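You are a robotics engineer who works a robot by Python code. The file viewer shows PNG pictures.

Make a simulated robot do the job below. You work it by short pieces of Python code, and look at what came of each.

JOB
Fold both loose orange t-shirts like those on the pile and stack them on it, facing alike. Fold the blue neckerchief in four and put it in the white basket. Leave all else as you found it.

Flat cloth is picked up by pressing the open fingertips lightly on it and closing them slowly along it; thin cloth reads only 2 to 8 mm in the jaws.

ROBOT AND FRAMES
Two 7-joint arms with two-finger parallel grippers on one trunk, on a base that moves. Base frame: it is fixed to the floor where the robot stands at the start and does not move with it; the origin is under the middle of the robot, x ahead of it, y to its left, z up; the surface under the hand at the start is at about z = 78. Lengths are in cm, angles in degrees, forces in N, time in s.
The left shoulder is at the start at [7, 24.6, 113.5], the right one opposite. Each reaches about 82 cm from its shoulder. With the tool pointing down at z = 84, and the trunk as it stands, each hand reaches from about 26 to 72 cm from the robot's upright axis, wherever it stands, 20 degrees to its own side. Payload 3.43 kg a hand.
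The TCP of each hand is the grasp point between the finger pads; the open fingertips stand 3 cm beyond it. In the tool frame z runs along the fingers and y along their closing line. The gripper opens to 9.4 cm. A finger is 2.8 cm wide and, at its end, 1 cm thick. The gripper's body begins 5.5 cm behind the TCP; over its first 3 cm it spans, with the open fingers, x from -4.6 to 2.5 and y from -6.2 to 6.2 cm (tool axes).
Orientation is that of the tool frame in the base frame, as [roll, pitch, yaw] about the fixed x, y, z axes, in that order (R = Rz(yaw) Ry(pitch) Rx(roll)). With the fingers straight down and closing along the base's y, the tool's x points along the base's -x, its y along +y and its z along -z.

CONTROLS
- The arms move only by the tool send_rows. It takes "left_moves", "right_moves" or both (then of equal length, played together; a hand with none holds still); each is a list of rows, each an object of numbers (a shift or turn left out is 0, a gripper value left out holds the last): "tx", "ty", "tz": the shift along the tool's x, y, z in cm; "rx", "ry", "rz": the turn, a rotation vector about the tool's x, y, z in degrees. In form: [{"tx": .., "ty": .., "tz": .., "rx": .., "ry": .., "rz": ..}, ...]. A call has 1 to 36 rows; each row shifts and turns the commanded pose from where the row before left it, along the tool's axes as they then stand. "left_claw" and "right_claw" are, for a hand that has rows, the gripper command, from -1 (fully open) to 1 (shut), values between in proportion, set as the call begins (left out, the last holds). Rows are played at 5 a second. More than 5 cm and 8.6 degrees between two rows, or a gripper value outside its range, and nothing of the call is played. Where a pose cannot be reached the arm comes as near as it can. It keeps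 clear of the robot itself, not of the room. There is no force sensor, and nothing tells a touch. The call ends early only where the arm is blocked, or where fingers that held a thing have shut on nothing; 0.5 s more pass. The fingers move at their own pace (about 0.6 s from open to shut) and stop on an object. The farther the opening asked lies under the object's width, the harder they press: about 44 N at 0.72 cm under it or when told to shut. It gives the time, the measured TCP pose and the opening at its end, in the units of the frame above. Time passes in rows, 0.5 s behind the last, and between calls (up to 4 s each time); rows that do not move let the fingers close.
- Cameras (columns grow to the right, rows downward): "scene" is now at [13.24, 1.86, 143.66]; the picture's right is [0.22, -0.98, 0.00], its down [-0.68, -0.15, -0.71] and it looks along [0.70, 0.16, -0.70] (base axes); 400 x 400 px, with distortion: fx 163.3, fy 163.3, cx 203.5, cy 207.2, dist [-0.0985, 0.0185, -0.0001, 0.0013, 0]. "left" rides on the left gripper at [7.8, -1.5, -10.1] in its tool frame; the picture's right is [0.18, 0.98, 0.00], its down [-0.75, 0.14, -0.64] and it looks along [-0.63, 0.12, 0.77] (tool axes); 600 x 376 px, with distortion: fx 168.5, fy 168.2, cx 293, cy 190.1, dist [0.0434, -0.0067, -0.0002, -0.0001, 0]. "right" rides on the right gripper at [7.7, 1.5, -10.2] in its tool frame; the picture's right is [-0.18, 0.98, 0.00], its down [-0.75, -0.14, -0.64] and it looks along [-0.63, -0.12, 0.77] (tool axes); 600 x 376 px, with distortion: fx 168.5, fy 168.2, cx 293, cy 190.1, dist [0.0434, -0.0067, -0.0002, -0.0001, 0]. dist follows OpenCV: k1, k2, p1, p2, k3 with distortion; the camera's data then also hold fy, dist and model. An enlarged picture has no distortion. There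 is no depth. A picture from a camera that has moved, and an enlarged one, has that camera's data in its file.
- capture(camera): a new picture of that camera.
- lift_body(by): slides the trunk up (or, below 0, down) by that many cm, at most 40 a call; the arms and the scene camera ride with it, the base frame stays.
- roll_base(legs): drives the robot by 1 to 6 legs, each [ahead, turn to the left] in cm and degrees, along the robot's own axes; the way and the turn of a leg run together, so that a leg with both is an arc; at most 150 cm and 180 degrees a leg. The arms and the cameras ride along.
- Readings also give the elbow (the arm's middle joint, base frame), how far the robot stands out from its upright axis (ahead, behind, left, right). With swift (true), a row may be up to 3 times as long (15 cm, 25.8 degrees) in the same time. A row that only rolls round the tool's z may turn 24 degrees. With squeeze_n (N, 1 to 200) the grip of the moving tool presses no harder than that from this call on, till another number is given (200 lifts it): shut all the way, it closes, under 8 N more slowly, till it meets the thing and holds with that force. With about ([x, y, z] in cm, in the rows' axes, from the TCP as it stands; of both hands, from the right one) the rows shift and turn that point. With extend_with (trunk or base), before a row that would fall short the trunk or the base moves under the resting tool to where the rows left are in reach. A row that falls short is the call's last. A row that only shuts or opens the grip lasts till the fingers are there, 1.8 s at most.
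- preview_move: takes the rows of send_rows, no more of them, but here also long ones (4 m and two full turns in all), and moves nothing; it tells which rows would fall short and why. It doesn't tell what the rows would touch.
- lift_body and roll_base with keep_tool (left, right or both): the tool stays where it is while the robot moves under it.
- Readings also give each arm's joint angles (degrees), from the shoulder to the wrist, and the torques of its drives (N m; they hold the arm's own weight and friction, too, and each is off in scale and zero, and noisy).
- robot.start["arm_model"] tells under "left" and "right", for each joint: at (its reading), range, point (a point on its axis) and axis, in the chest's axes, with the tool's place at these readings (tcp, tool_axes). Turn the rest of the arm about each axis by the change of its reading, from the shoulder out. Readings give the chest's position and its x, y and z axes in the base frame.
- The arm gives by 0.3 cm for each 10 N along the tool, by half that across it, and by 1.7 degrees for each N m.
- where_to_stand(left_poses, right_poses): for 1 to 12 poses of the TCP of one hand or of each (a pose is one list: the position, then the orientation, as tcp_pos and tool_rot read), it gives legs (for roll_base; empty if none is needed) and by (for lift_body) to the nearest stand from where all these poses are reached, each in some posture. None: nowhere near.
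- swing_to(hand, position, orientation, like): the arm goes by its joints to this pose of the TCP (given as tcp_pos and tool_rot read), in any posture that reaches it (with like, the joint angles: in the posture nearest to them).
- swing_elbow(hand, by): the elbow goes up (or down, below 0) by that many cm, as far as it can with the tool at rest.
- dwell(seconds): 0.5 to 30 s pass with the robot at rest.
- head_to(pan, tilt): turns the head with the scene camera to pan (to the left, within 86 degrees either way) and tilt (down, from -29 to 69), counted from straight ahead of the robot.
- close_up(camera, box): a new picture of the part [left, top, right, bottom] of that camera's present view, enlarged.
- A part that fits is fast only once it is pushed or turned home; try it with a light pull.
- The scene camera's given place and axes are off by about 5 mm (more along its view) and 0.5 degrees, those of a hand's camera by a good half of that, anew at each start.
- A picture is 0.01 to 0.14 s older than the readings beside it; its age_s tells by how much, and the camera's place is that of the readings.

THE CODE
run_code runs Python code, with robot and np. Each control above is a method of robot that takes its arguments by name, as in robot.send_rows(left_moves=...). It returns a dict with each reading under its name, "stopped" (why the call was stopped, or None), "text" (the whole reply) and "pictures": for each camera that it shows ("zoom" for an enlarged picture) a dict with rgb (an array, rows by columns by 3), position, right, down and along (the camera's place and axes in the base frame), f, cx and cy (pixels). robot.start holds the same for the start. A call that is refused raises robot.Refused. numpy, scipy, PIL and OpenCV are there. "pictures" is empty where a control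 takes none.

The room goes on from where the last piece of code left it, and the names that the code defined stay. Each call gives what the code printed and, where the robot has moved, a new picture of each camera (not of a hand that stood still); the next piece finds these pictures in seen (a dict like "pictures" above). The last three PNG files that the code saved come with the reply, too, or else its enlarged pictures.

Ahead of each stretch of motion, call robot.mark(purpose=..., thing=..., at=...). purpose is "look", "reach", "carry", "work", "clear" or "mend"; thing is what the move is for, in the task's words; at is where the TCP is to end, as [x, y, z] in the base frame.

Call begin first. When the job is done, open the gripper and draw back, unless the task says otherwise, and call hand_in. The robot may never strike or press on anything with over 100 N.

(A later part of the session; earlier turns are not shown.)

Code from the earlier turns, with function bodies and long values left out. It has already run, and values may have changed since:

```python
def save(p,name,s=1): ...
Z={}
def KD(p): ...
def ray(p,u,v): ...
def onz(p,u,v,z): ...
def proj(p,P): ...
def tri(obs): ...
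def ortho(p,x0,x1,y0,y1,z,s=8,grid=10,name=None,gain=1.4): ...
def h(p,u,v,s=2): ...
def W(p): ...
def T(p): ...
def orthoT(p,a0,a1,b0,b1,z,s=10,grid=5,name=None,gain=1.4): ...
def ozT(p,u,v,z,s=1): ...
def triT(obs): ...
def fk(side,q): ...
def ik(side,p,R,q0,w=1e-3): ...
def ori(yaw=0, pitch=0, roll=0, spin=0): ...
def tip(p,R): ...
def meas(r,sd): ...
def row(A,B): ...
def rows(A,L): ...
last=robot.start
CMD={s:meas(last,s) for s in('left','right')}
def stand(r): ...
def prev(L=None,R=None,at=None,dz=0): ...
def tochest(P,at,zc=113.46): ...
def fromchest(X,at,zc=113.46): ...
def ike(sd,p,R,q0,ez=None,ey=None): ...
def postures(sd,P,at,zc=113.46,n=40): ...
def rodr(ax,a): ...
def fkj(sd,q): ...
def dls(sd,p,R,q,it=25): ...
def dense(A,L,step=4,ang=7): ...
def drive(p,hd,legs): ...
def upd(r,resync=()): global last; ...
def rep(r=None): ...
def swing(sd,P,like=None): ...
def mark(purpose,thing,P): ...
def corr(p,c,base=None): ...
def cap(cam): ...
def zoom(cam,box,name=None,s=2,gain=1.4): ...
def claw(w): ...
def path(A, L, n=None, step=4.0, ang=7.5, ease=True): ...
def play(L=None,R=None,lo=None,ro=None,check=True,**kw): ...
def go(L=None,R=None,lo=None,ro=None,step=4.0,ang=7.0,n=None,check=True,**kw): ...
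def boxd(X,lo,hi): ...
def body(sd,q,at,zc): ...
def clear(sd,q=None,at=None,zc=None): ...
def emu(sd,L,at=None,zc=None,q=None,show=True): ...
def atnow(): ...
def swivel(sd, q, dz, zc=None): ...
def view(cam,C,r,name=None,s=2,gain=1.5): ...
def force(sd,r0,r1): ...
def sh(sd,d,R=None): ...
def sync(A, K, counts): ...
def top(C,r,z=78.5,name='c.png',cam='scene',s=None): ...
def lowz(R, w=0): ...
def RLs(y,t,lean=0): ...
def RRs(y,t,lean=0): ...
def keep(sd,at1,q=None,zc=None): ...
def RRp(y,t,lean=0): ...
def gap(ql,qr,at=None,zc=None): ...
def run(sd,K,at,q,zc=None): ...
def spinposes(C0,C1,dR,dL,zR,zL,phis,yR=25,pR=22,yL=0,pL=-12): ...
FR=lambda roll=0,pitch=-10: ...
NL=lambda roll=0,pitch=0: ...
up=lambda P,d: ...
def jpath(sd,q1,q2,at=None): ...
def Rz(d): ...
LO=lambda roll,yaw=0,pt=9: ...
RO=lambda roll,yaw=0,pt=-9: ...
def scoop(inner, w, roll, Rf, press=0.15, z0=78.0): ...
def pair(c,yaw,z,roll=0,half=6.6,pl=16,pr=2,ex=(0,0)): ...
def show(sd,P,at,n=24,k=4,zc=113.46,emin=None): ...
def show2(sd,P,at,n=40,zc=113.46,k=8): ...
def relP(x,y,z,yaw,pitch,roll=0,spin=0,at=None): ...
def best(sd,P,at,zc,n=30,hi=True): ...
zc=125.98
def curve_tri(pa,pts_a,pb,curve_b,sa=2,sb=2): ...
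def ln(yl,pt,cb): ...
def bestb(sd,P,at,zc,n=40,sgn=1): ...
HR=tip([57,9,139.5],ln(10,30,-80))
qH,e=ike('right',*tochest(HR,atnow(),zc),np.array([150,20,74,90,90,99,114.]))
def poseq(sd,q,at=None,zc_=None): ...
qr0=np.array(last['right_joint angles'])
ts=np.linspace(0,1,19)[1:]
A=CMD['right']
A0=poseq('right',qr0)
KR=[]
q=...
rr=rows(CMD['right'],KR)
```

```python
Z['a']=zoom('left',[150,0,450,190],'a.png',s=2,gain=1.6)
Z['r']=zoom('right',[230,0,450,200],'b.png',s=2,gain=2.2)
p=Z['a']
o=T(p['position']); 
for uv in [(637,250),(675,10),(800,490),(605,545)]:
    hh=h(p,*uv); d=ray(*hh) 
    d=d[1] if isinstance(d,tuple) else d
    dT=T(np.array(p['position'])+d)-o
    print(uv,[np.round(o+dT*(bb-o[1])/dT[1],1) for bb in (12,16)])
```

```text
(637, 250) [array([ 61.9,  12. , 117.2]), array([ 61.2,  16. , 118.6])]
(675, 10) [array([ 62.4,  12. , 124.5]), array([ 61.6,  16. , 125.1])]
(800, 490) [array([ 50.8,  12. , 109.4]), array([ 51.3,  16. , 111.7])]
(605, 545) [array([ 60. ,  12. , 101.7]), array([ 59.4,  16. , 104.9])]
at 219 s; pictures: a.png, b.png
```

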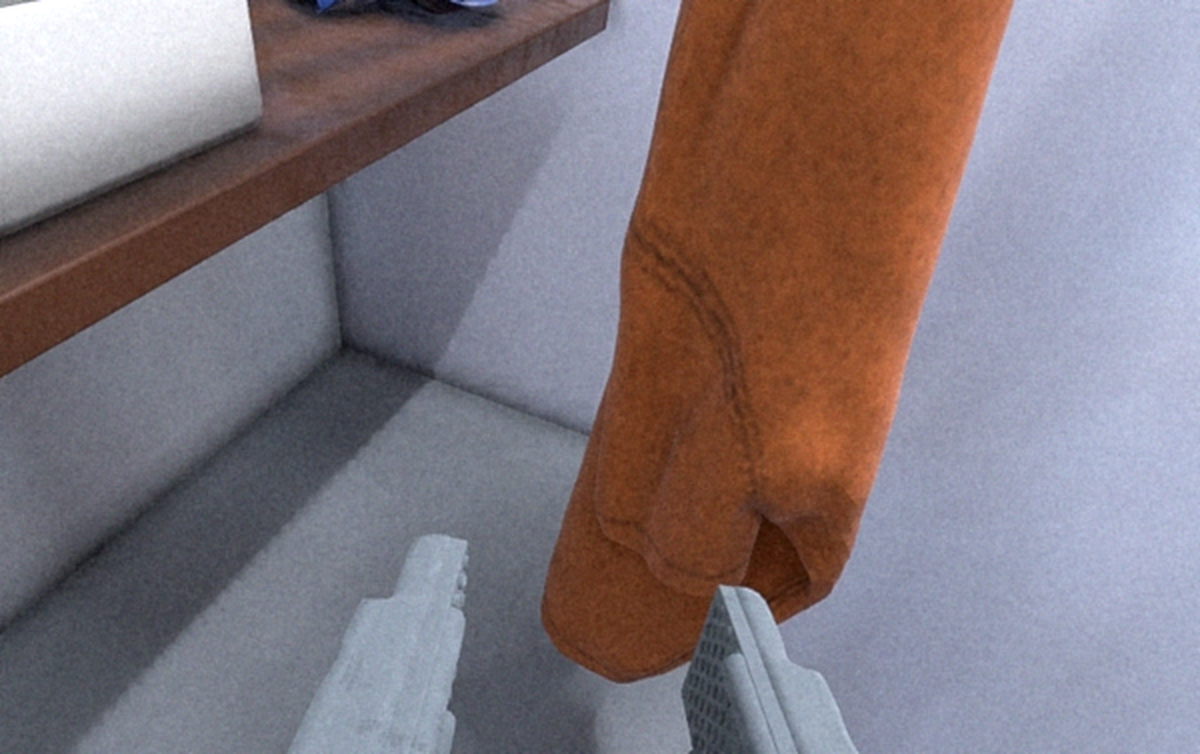

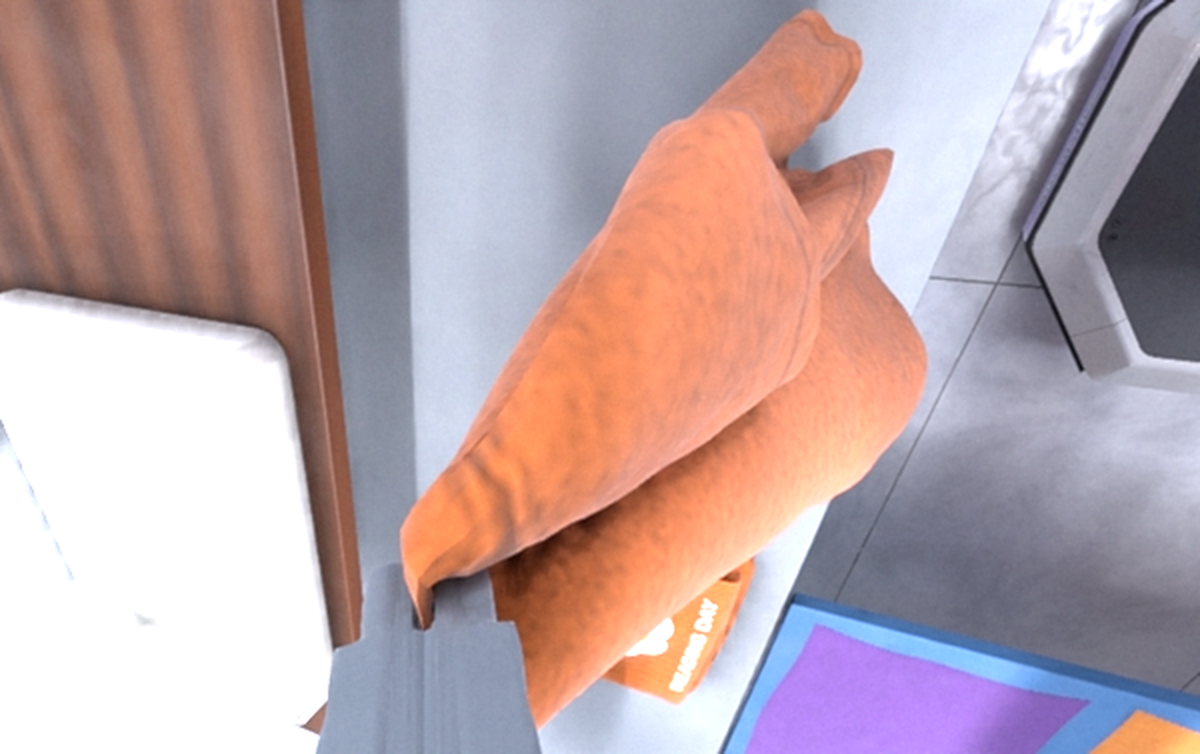

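```python
KR=[tip([58,10,139.5],ln(10,28,-8))]
KL=[tip([56,28,121.5],ori(-88,76,0,180))]
qr=emu('right',KR); ql=emu('left',KL); print(gap(ql,qr))
mark('reach','second orange t-shirt (left shoulder)',KL[-1])
go(KL,KR,n=16); rep()
Z['c']=zoom('scene',[170,140,290,290],'c.png',s=2,gain=1.7)
Z['a']=zoom('left',[150,0,450,200],'a.png',s=2,gain=1.6)
```

```text
r [ 58.  10. 140.] [153.  16.  69.  84.  97.  98.  39.] elb [ 31. -20. 151.] err 0.0 {'shelf': 37.4, 'wall': 9.2, 'table': 42.0}
   l [ 56.  28. 122.] [ 86.  81.  96. 110. 143.  71. -99.] elb [ 25.  63. 126.] err 0.0 {'shelf': 15.7, 'wall': 65.0, 'table': 39.9}
25.1
l tip [ 56.09  27.98 121.53] d [ 0.08 -0.02  0.04] ang 0.2 op 5.04 q [ 87.  81.  94. 110. 143.  71. -99.] elb [ 25.  63. 126.] tq [12.84, 0.85, 7.58, 1.15]
r tip [ 58.08  10.02 139.49] d [ 0.08  0.02 -0.01] ang 0.1 op 0.27 q [153.  16.  70.  83.  97.  98.  39.] elb [ 31. -20. 151.] tq [10.96, 3.12, 3.84, -7.42]
t 222.4 stand (array([10.11, 10.4 ]), np.float64(-0.09999999999999964)) zc 126.01 out [51.0, 27.0, 59.0, 37.0] stopped None
at 223 s; pictures: scene, right, left, c.png, a.png
```

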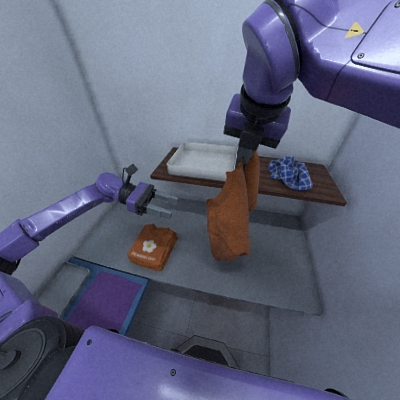

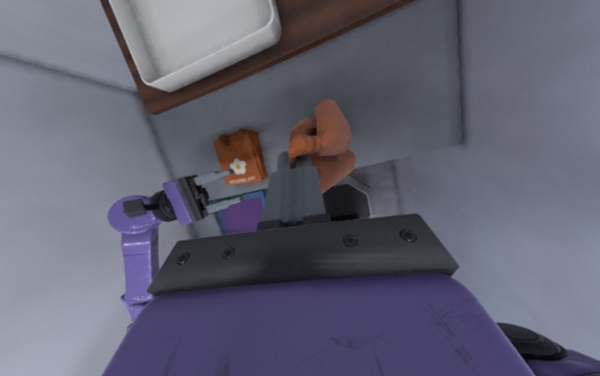

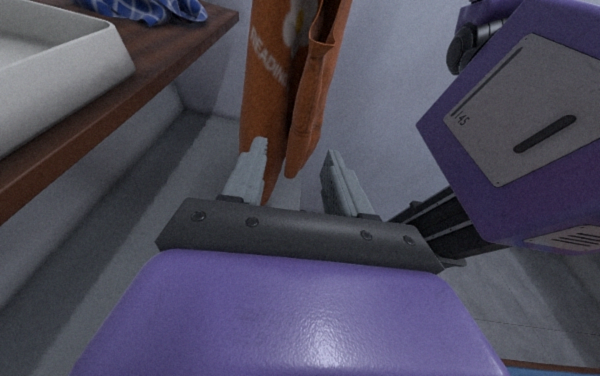

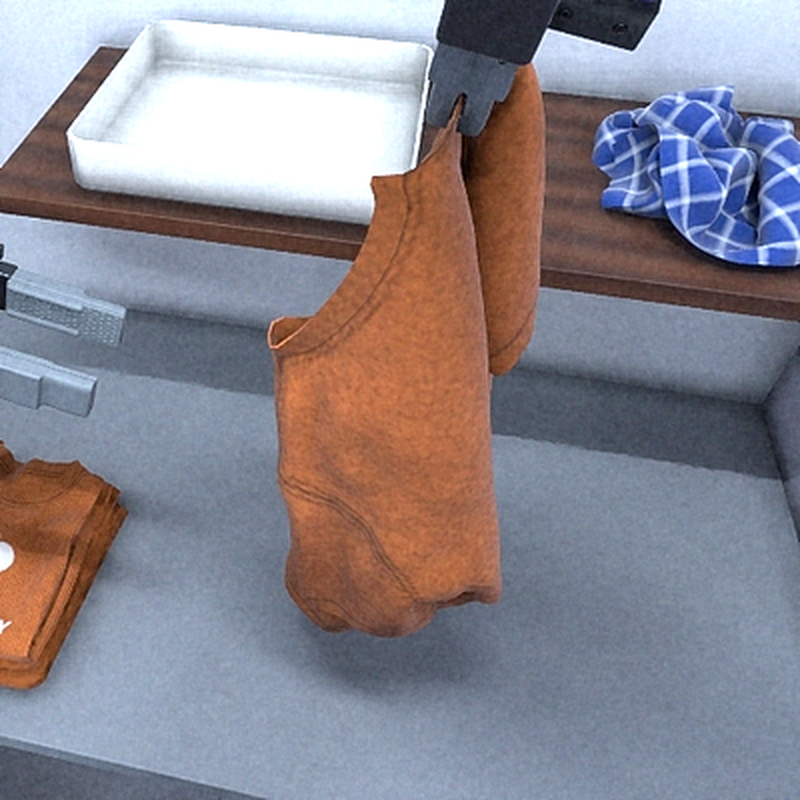

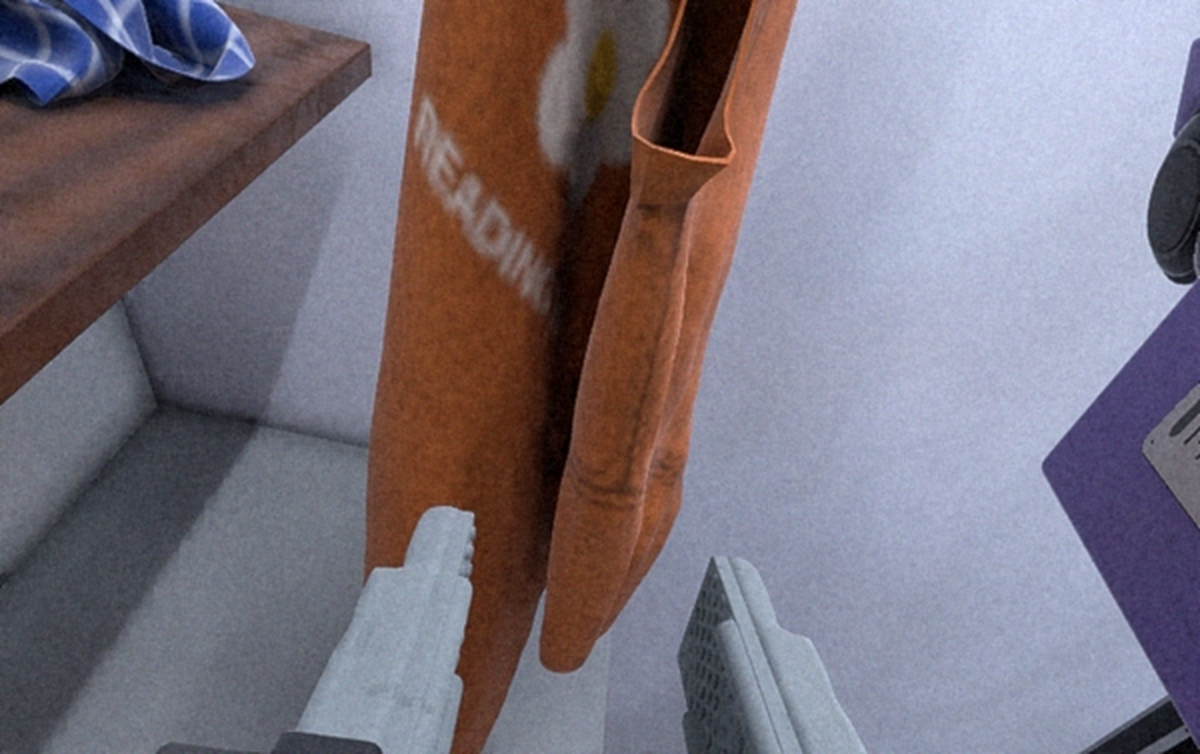

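```python
Z['c']=zoom('scene',[190,160,265,265],'c.png',s=2,gain=1.7)
Z['a']=zoom('left',[190,0,420,180],'a.png',s=2,gain=1.8)
```

```text
at 226 s; pictures: c.png, a.png
```

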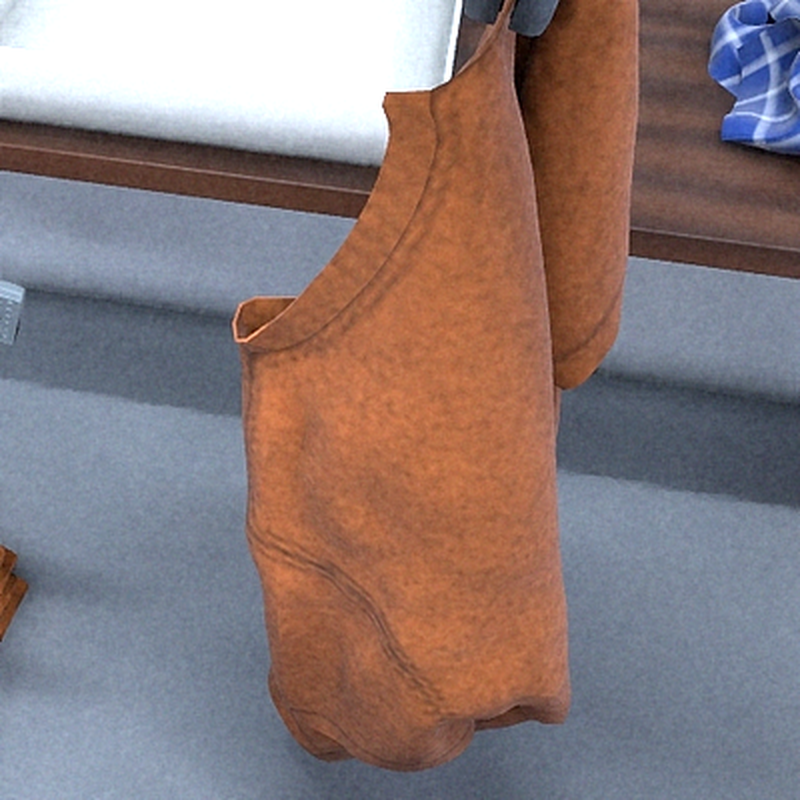

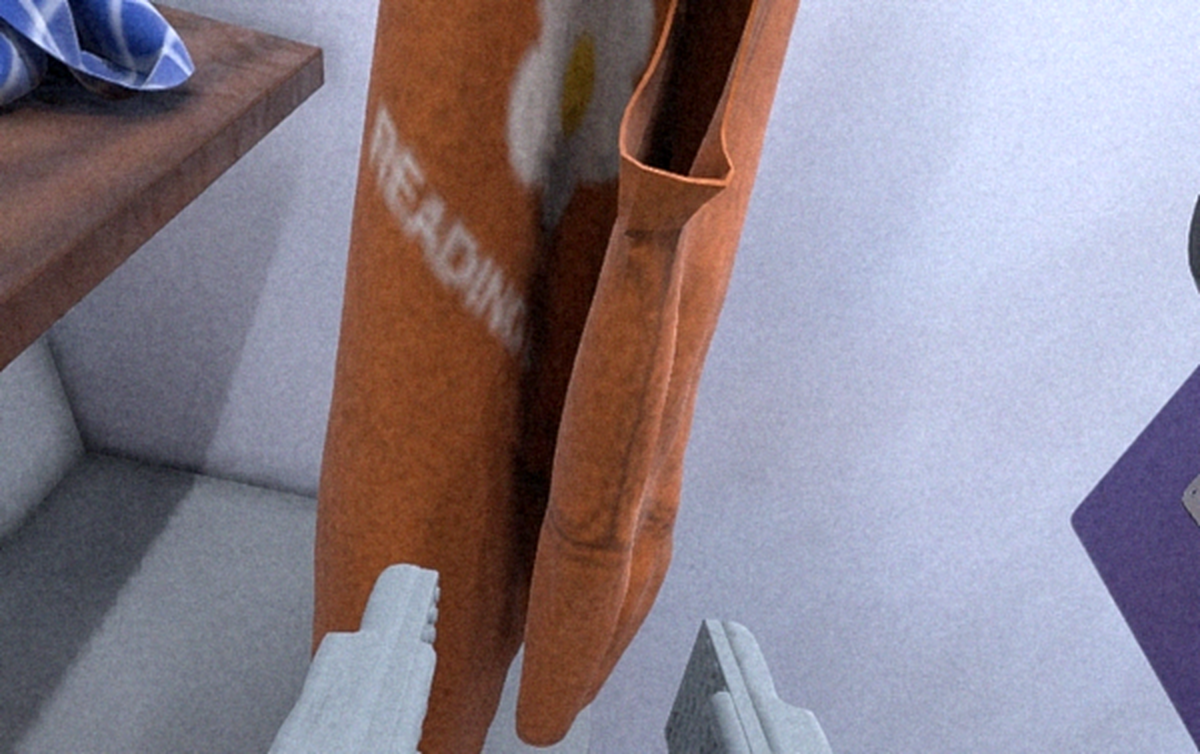

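```python
print(triT([h(Z['c'],236,340),h(Z['a'],726,182)]))
print(triT([h(Z['c'],247,535),h(Z['a'],612,540)]))
curve_tri(Z['a'],[(668,240),(658,330),(640,430),(612,540)],Z['c'],[(240,330),(242,380),(246,450),(246,520),(255,570),(265,620)]);
```

```text
(array([ 53.92,  17.61, 127.03]), [0.01, 0.01])
(array([ 53.76,  16.76, 116.43]), [0.34, 0.34])
(668, 240) [ 54.88  17.6  125.7 ] 0.01 (241, 349)
(658, 330) [ 54.5   17.41 123.66] 0.02 (243, 395)
(640, 430) [ 54.19  17.17 120.84] 0.02 (246, 450)
(612, 540) [ 54.07  17.07 116.91] 0.01 (246, 514)
at 226 s; pictures: none, as the robot has not moved
```

```python
Rg=ori(-90,78,0,180); S=np.array([54.7,17.1,120.4])
KL=[tip(S-3.0*Rg[:,2],Rg),tip(S+2.3*Rg[:,2],Rg)]
ql=emu('left',KL); print(gap(ql,np.array(last['right_joint angles'])))
mark('reach','second orange t-shirt (left shoulder)',KL[-1])
go(KL,None,lo=4.6,step=2.5); rep()
Z['c']=view('scene',[55,15,121],9,'c.png',s=2,gain=1.7)
Z['a']=zoom('left',[200,60,400,260],'a.png',s=2,gain=1.6)
```

```text
l [ 55.  20. 121.] [ 86.  74.  94. 116. 147.  57. -94.] elb [ 28.  62. 125.] err 0.0 {'shelf': 15.7, 'wall': 63.7, 'table': 40.6}
   l [ 55.  15. 120.] [ 85.  67.  93. 118. 147.  47. -89.] elb [ 31.  60. 125.] err 0.0 {'shelf': 16.0, 'wall': 58.5, 'table': 39.5}
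16.8
l tip [ 54.81  14.83 119.93] d [ 0.11 -0.02  0.  ] ang 0.1 op 4.64 q [ 82.  67.  96. 117. 146.  48. -89.] elb [ 31.  60. 125.] tq [14.25, 1.21, 7.32, 2.11]
r tip [ 58.12   9.98 139.47] d [ 0.12 -0.01 -0.03] ang 0.2 op 0.27 q [152.  16.  70.  84.  97.  98.  40.] elb [ 31. -20. 151.] tq [11.4, 3.7, 4.0, -7.46]
t 227.5 stand (array([10.11, 10.4 ]), np.float64(-0.09999999999999964)) zc 126.24 out [51.0, 27.0, 57.0, 37.0] stopped None
at 228 s; pictures: scene, left, c.png, a.png
```

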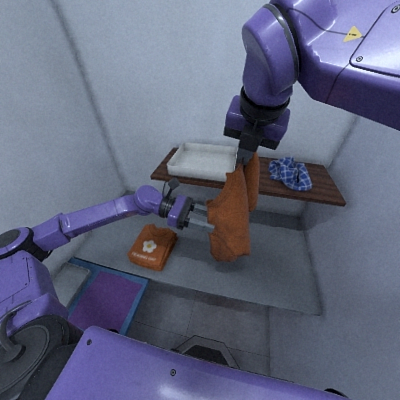

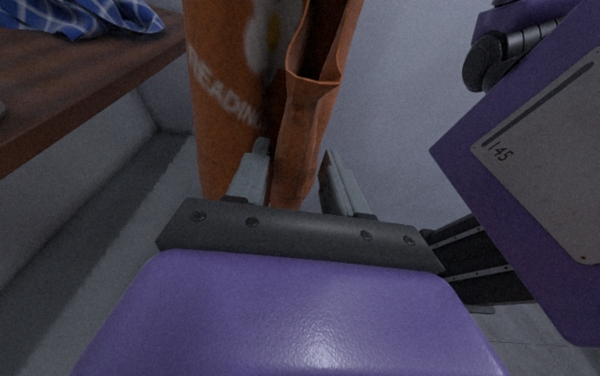

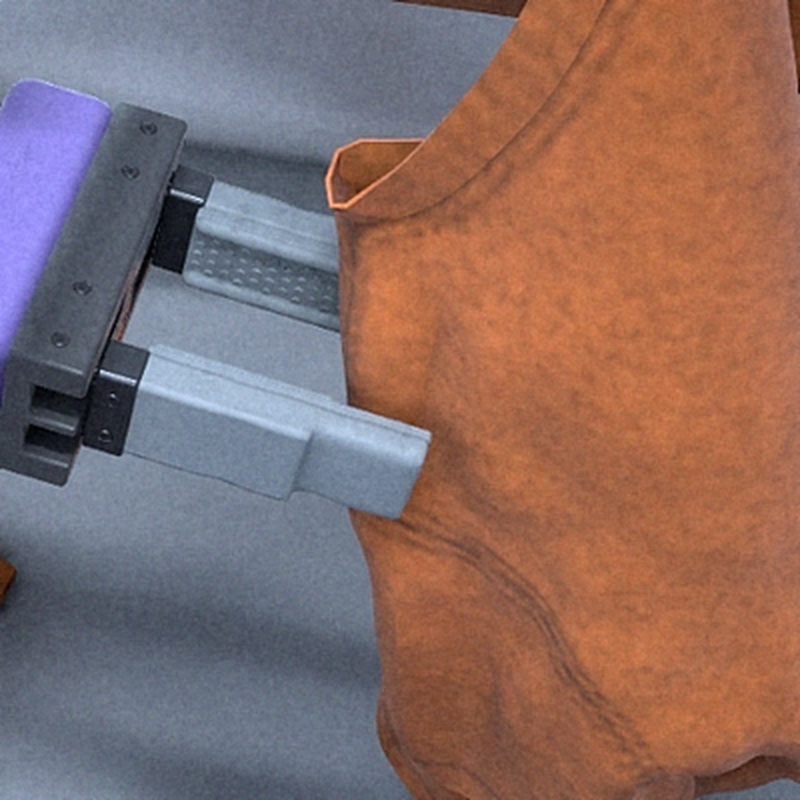

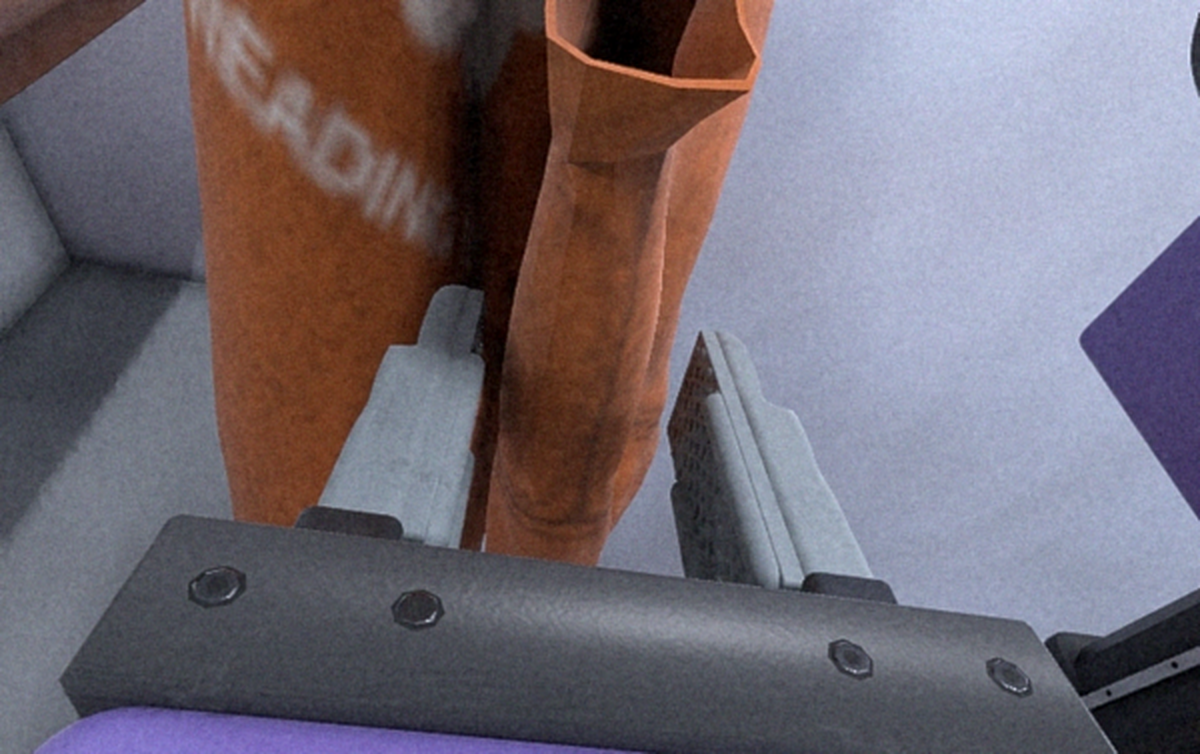

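```python
go([KL[-1]],None,lo=0,n=2,squeeze_n=30); rep()
def hold(a,bc,z,pt=0,half=11.3,rl=10):
    return tip([a,bc+half,z],ori(0,pt,-rl,-90)),tip([a,bc-half,z],ori(0,pt,rl,-90))
H1=hold(52,19,132,14)
KL=[tip([54,25,124],ori(-70,48,0,200)),H1[0]]; KR=[tip([55.5,8.5,136],ln(15,22,-50)),H1[1]]
from scipy.spatial.transform import Rotation as Rot
KL[0]=(KL[0][0],(Rot.from_matrix(CMD['left'][1])*Rot.from_rotvec(0.5*(Rot.from_matrix(CMD['left'][1]).inv()*Rot.from_matrix(H1[0][1])).as_rotvec())).as_matrix())
KL[0]=tip([53.5,25,124.5],KL[0][1])
Lr=sync(CMD['left'],KL,[6,6]); Rr=sync(CMD['right'],KR,[6,6])
ql=np.array(last['left_joint angles']); qr=np.array(last['right_joint angles'])
for k in range(0,12,2):
    ql=emu('left',Lr[k:k+2],q=ql,show=False); qr=emu('right',Rr[k:k+2],q=qr,show=False)
    tl=Lr[k+1][0]+3*Lr[k+1][1][:,2]; tr=Rr[k+1][0]+3*Rr[k+1][1][:,2]
    print(np.round(ql),np.round(qr),gap(ql,qr),round(np.linalg.norm(tl-tr),1),clear('right',qr)['wall'])
```

```text
l tip [ 54.84  14.92 119.91] d [ 0.14  0.07 -0.02] ang 0.1 op 0.63 q [ 82.  67.  96. 117. 146.  48. -89.] elb [ 31.  60. 125.] tq [14.29, 1.36, 7.01, 1.68]
r tip [ 58.11   9.99 139.48] d [ 0.11 -0.01 -0.02] ang 0.2 op 0.27 q [152.  16.  70.  84.  97.  98.  40.] elb [ 31. -20. 151.] tq [11.53, 3.52, 3.88, -7.38]
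t 230.4 stand (array([10.11, 10.4 ]), np.float64(-0.09999999999999964)) zc 126.24 out [51.0, 27.0, 57.0, 37.0] stopped None
[ 93.  72.  93. 119. 132.  56. -77.] [153.  18.  69.  87.  98.  98.  54.] 15.5 19.9 9.6
[101.  74.  93. 120. 119.  68. -71.] [153.  19.  69.  89.  99.  98.  69.] 14.4 19.9 8.8
[109.  74.  93. 119. 107.  81. -67.] [153.  21.  69.  92. 101.  97.  84.] 13.4 20.2 7.8
[117.  71.  94. 118.  96.  95. -67.] [152.  23.  69.  95. 103.  96.  97.] 12.6 20.7 7.0
[124.  66.  92. 115.  86. 109. -70.] [152.  25.  69.  98. 105.  95. 112.] 12.2 21.6 5.9
[133.  60.  89. 112.  77. 122. -75.] [152.  28.  68. 102. 108.  92. 127.] 12.1 22.6 4.6
at 231 s; pictures: scene, left
```

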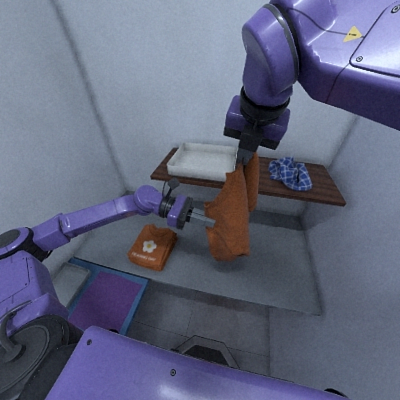

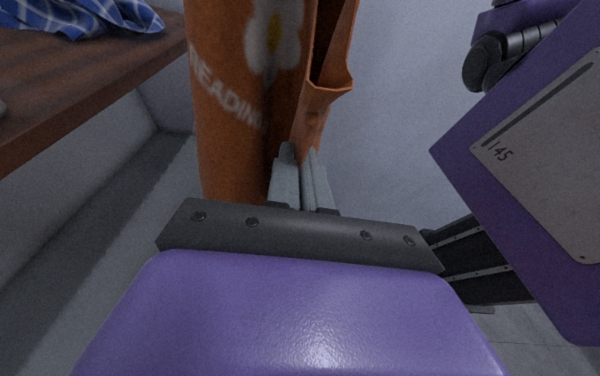

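```python
H1=hold(51,21.5,132,12)
KL=[tip([53.5,26.5,124.5],KL[0][1]),H1[0]]; KR=[tip([55,10,136],ln(15,22,-50)),H1[1]]
Lr=sync(CMD['left'],KL,[7,7]); Rr=sync(CMD['right'],KR,[7,7])
mark('carry','second orange t-shirt',H1[0])
play(Lr,Rr); rep(); print(clear('right'))
Z['c']=zoom('scene',[120,130,300,310],'c.png',s=2,gain=1.7)
```

```text
l tip [ 51.13  32.76 132.02] d [ 0.13 -0.05  0.02] ang 0.3 op 0.63 q [134.  64.  89. 111.  74. 128. -82.] elb [ 28.  59. 137.] tq [11.59, -2.29, 5.38, -3.84]
r tip [ 51.06  10.17 132.02] d [ 0.06 -0.03  0.02] ang 0.1 op 0.27 q [151.  23.  70.  98. 110.  93. 127.] elb [ 31. -23. 150.] tq [10.2, 3.12, 4.16, -6.99]
t 234.6 stand (array([10.11, 10.4 ]), np.float64(-0.09999999999999964)) zc 125.98 out [44.0, 27.0, 56.0, 40.0] stopped None
{'shelf': 33.3, 'wall': 7.0, 'table': 42.0}
at 235 s; pictures: scene, right, left, c.png
```

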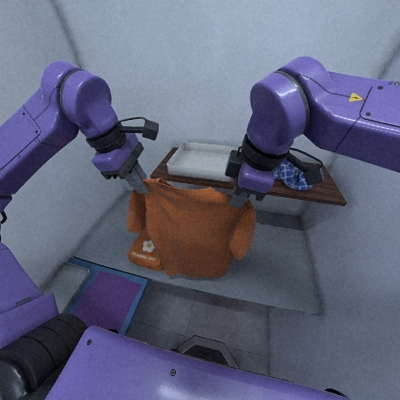

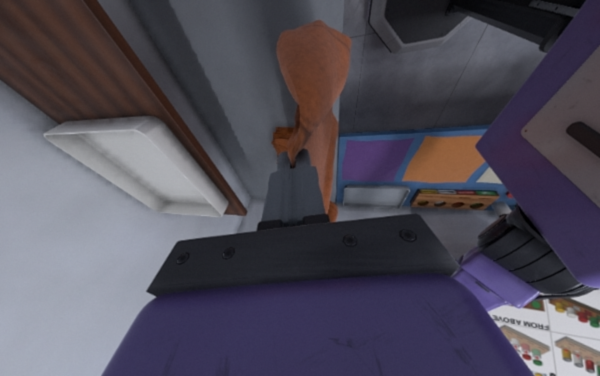

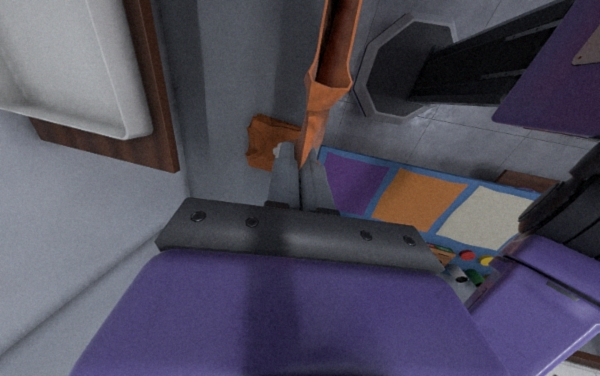

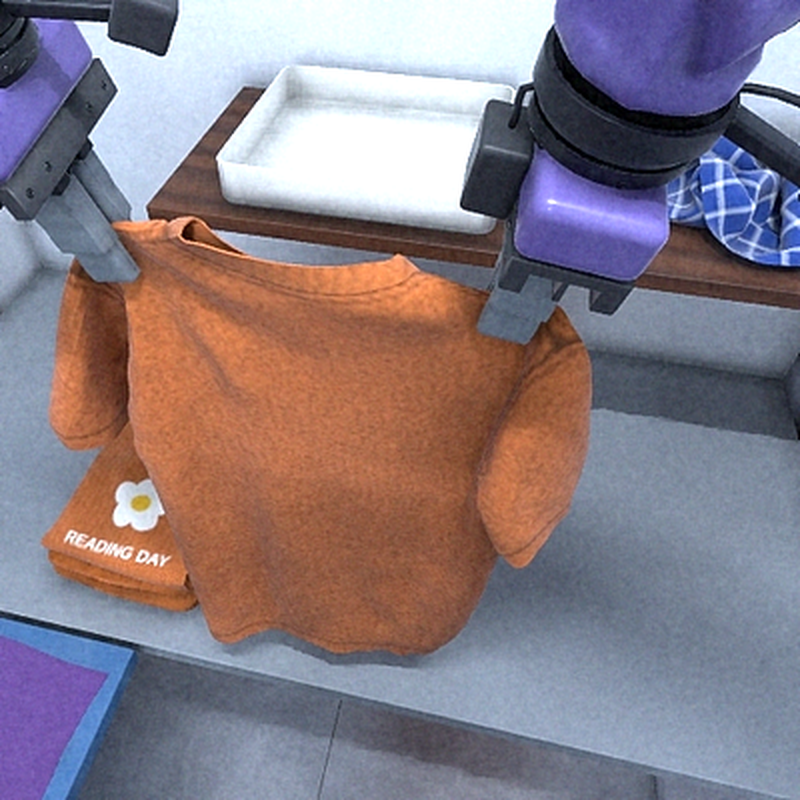

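```python
def emu2(HH,at,zc_,ql,qr):
    for Hh in HH:
        ql=emu('left',[Hh[0]],at=at,zc=zc_,q=ql,show=False); qr=emu('right',[Hh[1]],at=at,zc=zc_,q=qr,show=False)
        e=[round(np.linalg.norm(poseq(sd,q,at,zc_)[0]-P[0]),1) for sd,q,P in (('left',ql,Hh[0]),('right',qr,Hh[1]))]
        print(np.round(Hh[1][0]+3*Hh[1][1][:,2]),np.round(ql),np.round(qr),'gap',gap(ql,qr,at,zc_),clear('left',ql,at,zc_)['shelf'],list(clear('right',qr,at,zc_).values()),e)
    return ql,qr
ql=np.array(last['left_joint angles']); qr=np.array(last['right_joint angles'])
HA=[hold(43.5,21,128,8,11.5),hold(43,18,114,0,11.5),hold(44,12,101,-3,11.5),hold(46,10,98,-3,11.5)]
ql,qr=emu2(HA,atnow(),126,ql,qr)
HB=[hold(55,10,84.5,0,11.5),hold(66,10,84,3,11.5)]
ql,qr=emu2(HB,atnow(),113.5,ql,qr)
HC=[hold(88,10,82,8,11.5),hold(94,10,79,12,11.5),hold(100,10,79,18,11.5)]
ql,qr=emu2(HC,[26,10.4,0],113.5,ql,qr)
```

```text
[ 44.  10. 128.] [133.  73.  92. 128.  81. 128. -74.] [153.  30.  73. 115. 114.  89. 139.] gap 12.5 35.5 [35.8, 3.8, 42.0] [np.float64(0.0), np.float64(0.0)]
[ 43.   6. 114.] [117.  75.  83. 139.  80. 107. -59.] [141.  34.  62. 129. 109.  72. 147.] gap 12.5 28.3 [28.4, 1.7, 42.0] [np.float64(0.0), np.float64(0.0)]
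[ 44.   0. 101.] [100.  60.  74. 136.  68.  85. -40.] [131.  38.  44. 134.  95.  56. 150.] gap 12.5 25.8 [25.7, -0.7, 30.5] [np.float64(0.0), np.float64(0.0)]
[46. -2. 98.] [ 96.  53.  72. 130.  66.  81. -38.] [127.  39.  40. 130.  92.  54. 146.] gap 12.5 24.3 [24.2, -1.2, 27.5] [np.float64(0.0), np.float64(0.0)]
[55. -2. 84.] [ 94.  46.  73. 113.  69.  79. -47.] [120.  35.  43. 113.  97.  55. 134.] gap 12.5 19.1 [19.1, 0.9, 14.2] [np.float64(0.0), np.float64(0.0)]
[66. -2. 84.] [ 92.  35.  75.  87.  74.  78. -62.] [111.  27.  48.  88. 103.  60. 118.] gap 12.5 10.7 [10.7, 4.7, 13.5] [np.float64(0.0), np.float64(0.0)]
[88. -2. 82.] [ 88.  28.  76.  73.  74.  74. -67.] [104.  21.  49.  73. 103.  57. 113.] gap 12.5 3.6 [1.1, 7.2, 11.1] [np.float64(0.0), np.float64(0.0)]
[94. -2. 79.] [ 83.  17.  78.  51.  77.  69. -77.] [ 94.  14.  52.  52. 106.  57. 103.] gap 12.5 5.3 [3.0, 11.2, 7.7] [np.float64(0.0), np.float64(0.0)]
[100.  -2.  79.] [ 78.  -1.  82.  15.  81.  67. -96.] [ 83.   0.  57.  19. 109.  62.  85.] gap 12.5 6.0 [5.4, 15.8, 7.1] [np.float64(0.0), np.float64(0.0)]
at 235 s; pictures: none, as the robot has not moved
```

```python
def hold(a,bc,z,pt=0,half=11.5,rl=10,rr=None):
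    rr=rl if rr is None else rr
    return tip([a,bc+half,z],ori(0,pt,-rl,-90)),tip([a,bc-half,z],ori(0,pt,rr,-90))
ql=np.array(last['left_joint angles']); qr=np.array(last['right_joint angles'])
HA=[hold(44,22,128,6,rr=2),hold(43.5,20,114,-3,rr=-3),hold(44.5,16,101,-6,rr=-4),hold(48,13,97,-6,rr=-4)]
ql,qr=emu2(HA,atnow(),126,ql,qr)
HB=[hold(56,12,84,-2,rr=-2),hold(66,12,83,3,rr=3)]
ql,qr=emu2(HB,atnow(),113.5,ql,qr)
HC=[hold(88,12,81,10),hold(94,12,79,14),hold(100,12,79,20)]
ql,qr=emu2(HC,[26,10.4,0],113.5,ql,qr)
```

```text
[ 44.  10. 128.] [133.  73.  90. 125.  79. 130. -77.] [154.  21.  71. 107. 114.  97. 134.] gap 10.8 34.7 [35.0, 8.1, 42.0] [np.float64(0.0), np.float64(0.0)]
[ 44.   8. 114.] [118.  77.  81. 136.  79. 111. -65.] [141.  18.  63. 117. 112.  83. 143.] gap 9.4 27.2 [27.3, 9.3, 42.0] [np.float64(0.0), np.float64(0.0)]
[ 44.   4. 101.] [101.  67.  72. 134.  71.  89. -51.] [129.  17.  50. 121. 103.  67. 150.] gap 9.1 24.7 [24.7, 9.5, 30.2] [np.float64(0.0), np.float64(0.0)]
[48.  2. 97.] [ 95.  56.  71. 124.  70.  82. -47.] [124.  18.  44. 116. 100.  64. 145.] gap 9.1 22.1 [22.0, 8.6, 26.2] [np.float64(0.0), np.float64(0.0)]
[56.  0. 84.] [ 94.  48.  73. 109.  72.  80. -53.] [120.  19.  43. 104. 100.  63. 136.] gap 9.7 17.7 [17.6, 8.3, 13.5] [np.float64(0.0), np.float64(0.0)]
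[66.  0. 83.] [ 91.  37.  74.  88.  74.  77. -63.] [112.  17.  45.  84. 102.  62. 123.] gap 11.1 11.3 [11.1, 9.1, 12.5] [np.float64(0.0), np.float64(0.0)]
[88.  0. 81.] [ 87.  31.  75.  76.  73.  70. -66.] [104.  19.  48.  74. 103.  53. 117.] gap 12.5 4.6 [1.7, 8.6, 9.9] [np.float64(0.0), np.float64(0.0)]
[94.  0. 79.] [ 83.  22.  77.  56.  76.  66. -75.] [ 94.  12.  51.  54. 105.  54. 107.] gap 12.5 5.4 [3.0, 12.1, 7.5] [np.float64(0.0), np.float64(0.0)]
[100.   0.  79.] [ 79.   9.  81.  31.  79.  62. -88.] [ 84.   1.  55.  25. 108.  57.  92.] gap 12.5 5.9 [5.1, 15.8, 6.8] [np.float64(0.0), np.float64(0.0)]
at 235 s; pictures: none, as the robot has not moved
```

```python
mark('carry','second orange t-shirt',hold(48,13,84.5)[0])
Lr=sync(CMD['left'],[x[0] for x in HA],[5,4,4,3]); Rr=sync(CMD['right'],[x[1] for x in HA],[5,4,4,3])
play(Lr,Rr); rep(); print(clear('right'))
r=robot.lift_body(by=-12.5); upd(r,['left','right']); rep()
Z['c']=zoom('scene',[130,200,300,370],'c.png',s=2,gain=1.7)
```

```text
l tip [48.08 24.42 96.89] d [ 0.09 -0.09 -0.11] ang 0.3 op 0.63 q [ 95.  56.  71. 124.  70.  82. -48.] elb [ 35.  57. 127.] tq [13.96, 1.63, 6.71, 1.4]
r tip [48.2   1.49 96.99] d [ 0.2  -0.02 -0.01] ang 0.3 op 0.27 q [124.  18.  44. 116. 100.  63. 145.] elb [ 41. -21. 140.] tq [14.55, 1.0, 4.03, -2.75]
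t 239.3 stand (array([10.11, 10.4 ]), np.float64(-0.09999999999999964)) zc 126.12 out [46.0, 27.0, 54.0, 39.0] stopped None
{'shelf': 21.7, 'wall': 8.9, 'table': 26.2}
l tip [48.05 24.5  84.54] d [0. 0. 0.] ang 0.0 op 0.63 q [ 95.  56.  72. 124.  70.  83. -48.] elb [ 35.  57. 114.] tq [13.99, 0.66, 6.61, 0.74]
r tip [48.09  1.59 84.61] d [0. 0. 0.] ang 0.0 op 0.27 q [124.  17.  44. 116. 101.  63. 145.] elb [ 41. -21. 128.] tq [13.48, 0.81, 3.81, -3.4]
t 241.7 stand (array([10.11, 10.4 ]), np.float64(-0.09999999999999964)) zc 113.61 out [46.0, 27.0, 54.0, 38.0] stopped None
at 242 s; pictures: scene, right, left, c.png
```

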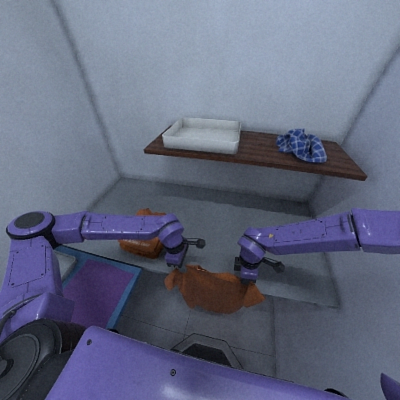

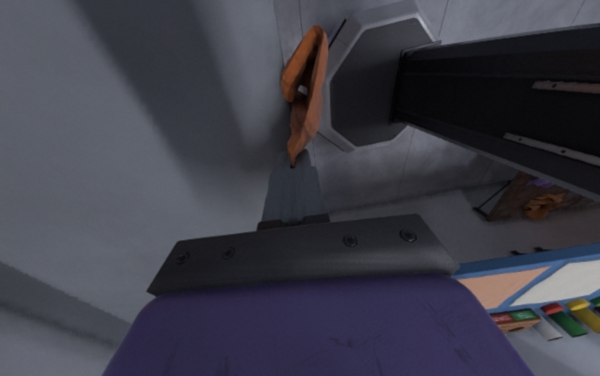

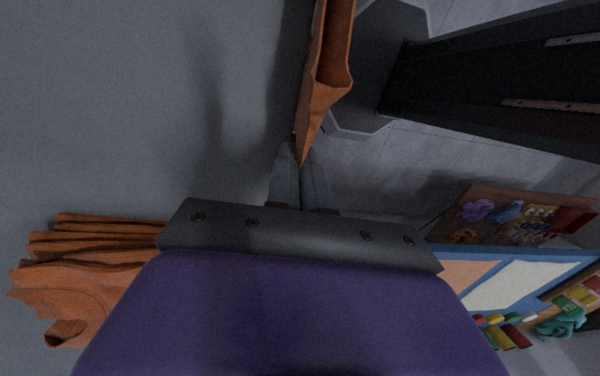

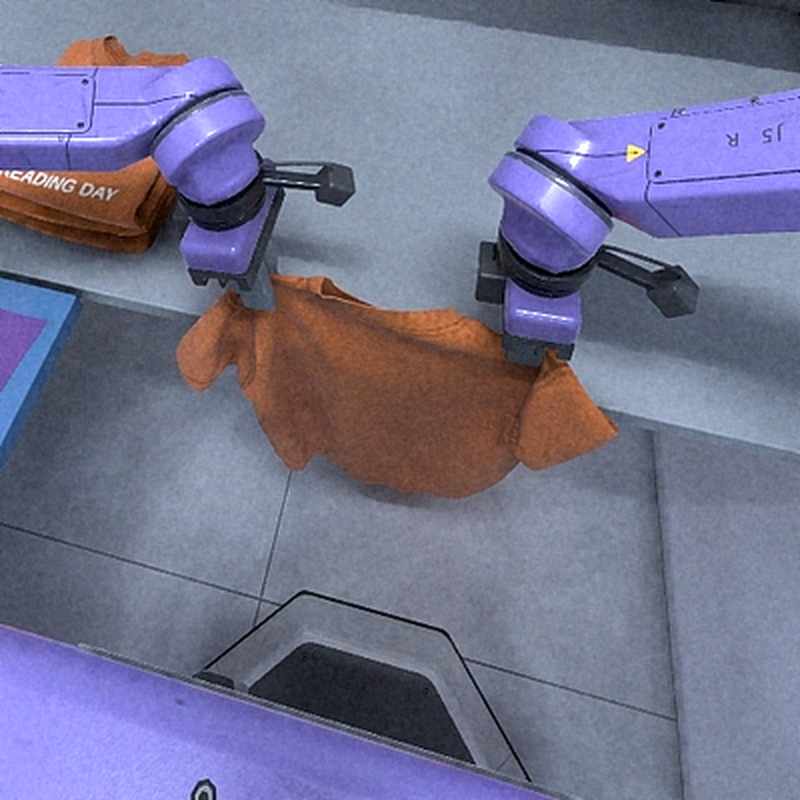

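```python
Z['a']=zoom('right',[230,0,380,170],'a.png',s=2,gain=2.6)
Z['b']=zoom('left',[230,0,400,170],'b.png',s=2,gain=2.8)
Z['c']=zoom('scene',[155,250,275,330],'c.png',s=2,gain=1.9)
```

```text
at 243 s; pictures: a.png, b.png, c.png
```

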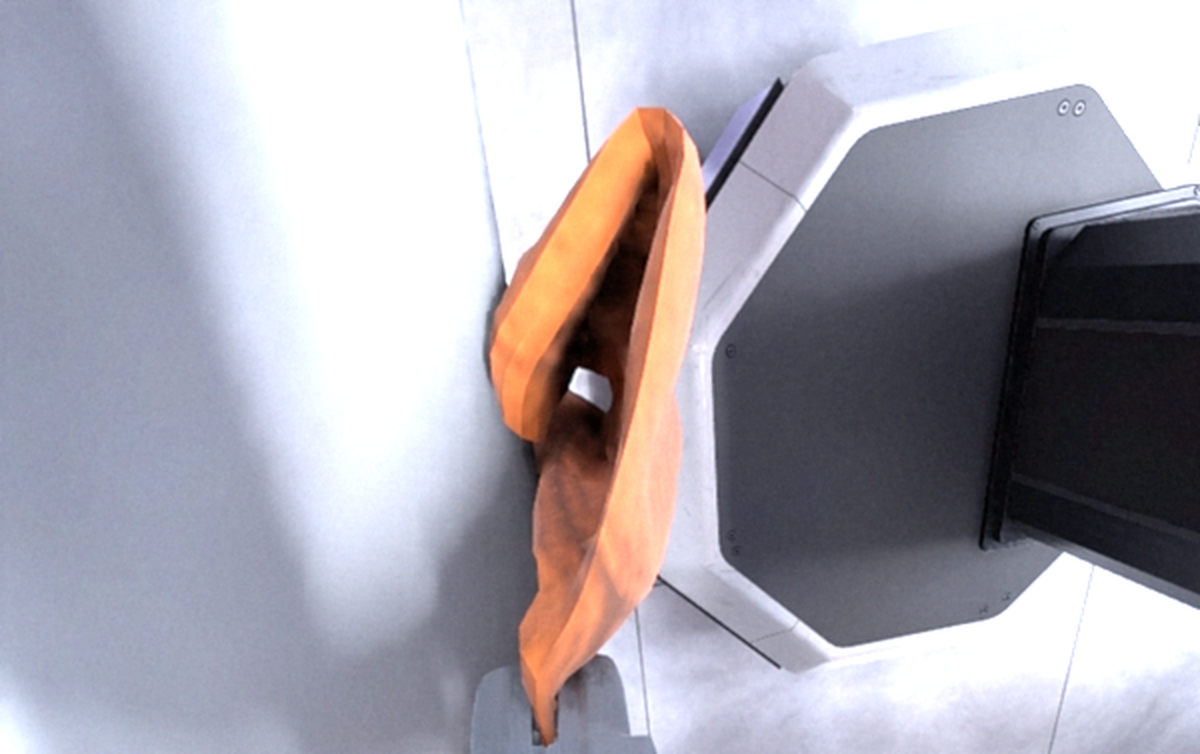

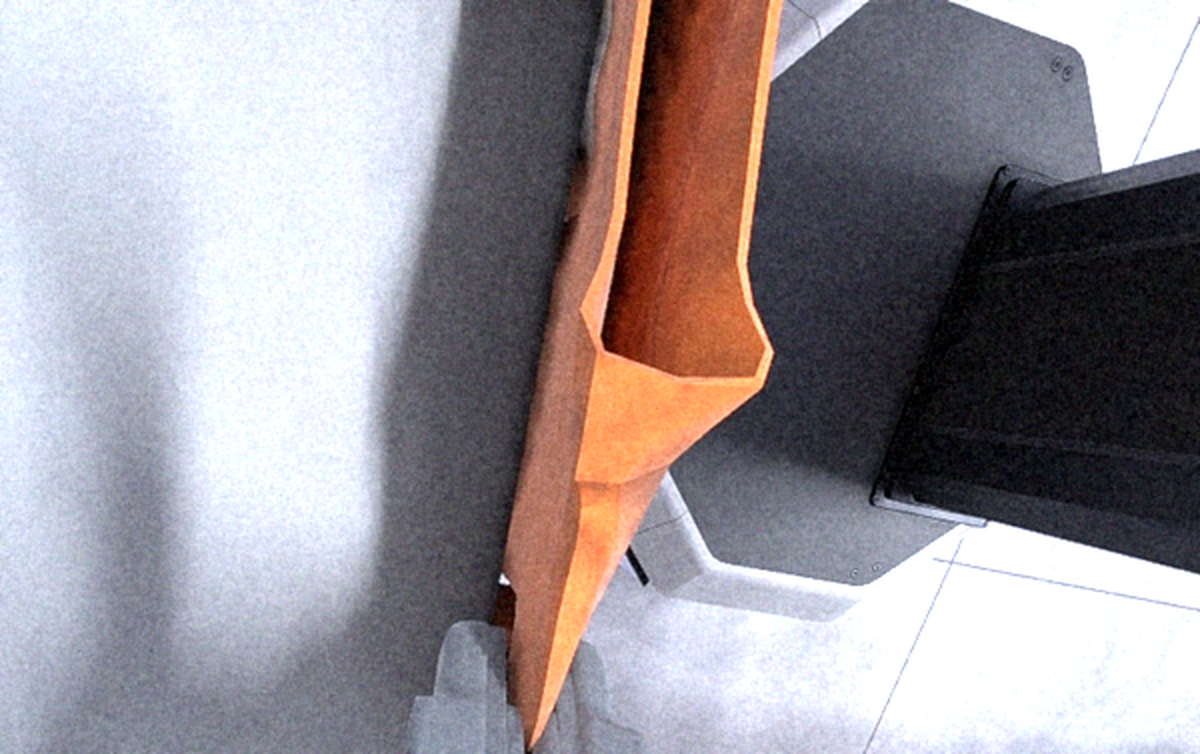

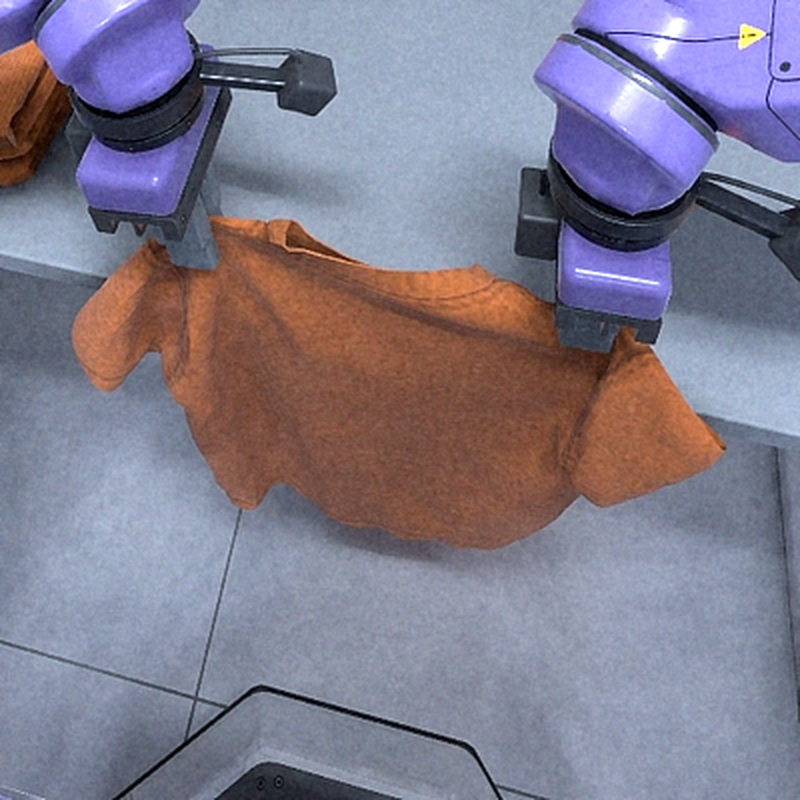

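```python
Hm=hold(42.5,13,84,-6,rr=-2)
ql=np.array(last['left_joint angles']); qr=np.array(last['right_joint angles'])
emu2([Hm],atnow(),113.5,ql,qr)
mark('mend','second orange t-shirt (sleeve caught on the edge)',Hm[1])
go([Hm[0]],[Hm[1]],n=3); rep()
Z['a']=zoom('right',[230,0,380,170],'a.png',s=2,gain=2.6)
Z['c']=zoom('scene',[155,260,275,345],'c.png',s=2,gain=1.9)
```

```text
[42.  2. 84.] [ 94.  61.  70. 135.  65.  82. -40.] [127.  20.  43. 127.  97.  57. 156.] gap 9.7 29.0 [28.9, 7.9, 13.2] [np.float64(0.0), np.float64(0.0)]
l tip [42.46 24.53 83.93] d [-0.04  0.02 -0.07] ang 0.2 op 0.63 q [ 95.  61.  69. 135.  65.  81. -41.] elb [ 33.  59. 114.] tq [13.24, 0.77, 6.27, 2.16]
r tip [42.43  1.51 83.95] d [-0.08  0.02 -0.05] ang 0.4 op 0.27 q [126.  19.  44. 127.  97.  57. 157.] elb [ 41. -22. 128.] tq [11.93, 0.74, 3.84, -2.55]
t 244.0 stand (array([10.12, 10.4 ]), np.float64(-0.09999999999999964)) zc 113.61 out [41.0, 27.0, 56.0, 39.0] stopped None
at 245 s; pictures: scene, right, left, a.png, c.png
```

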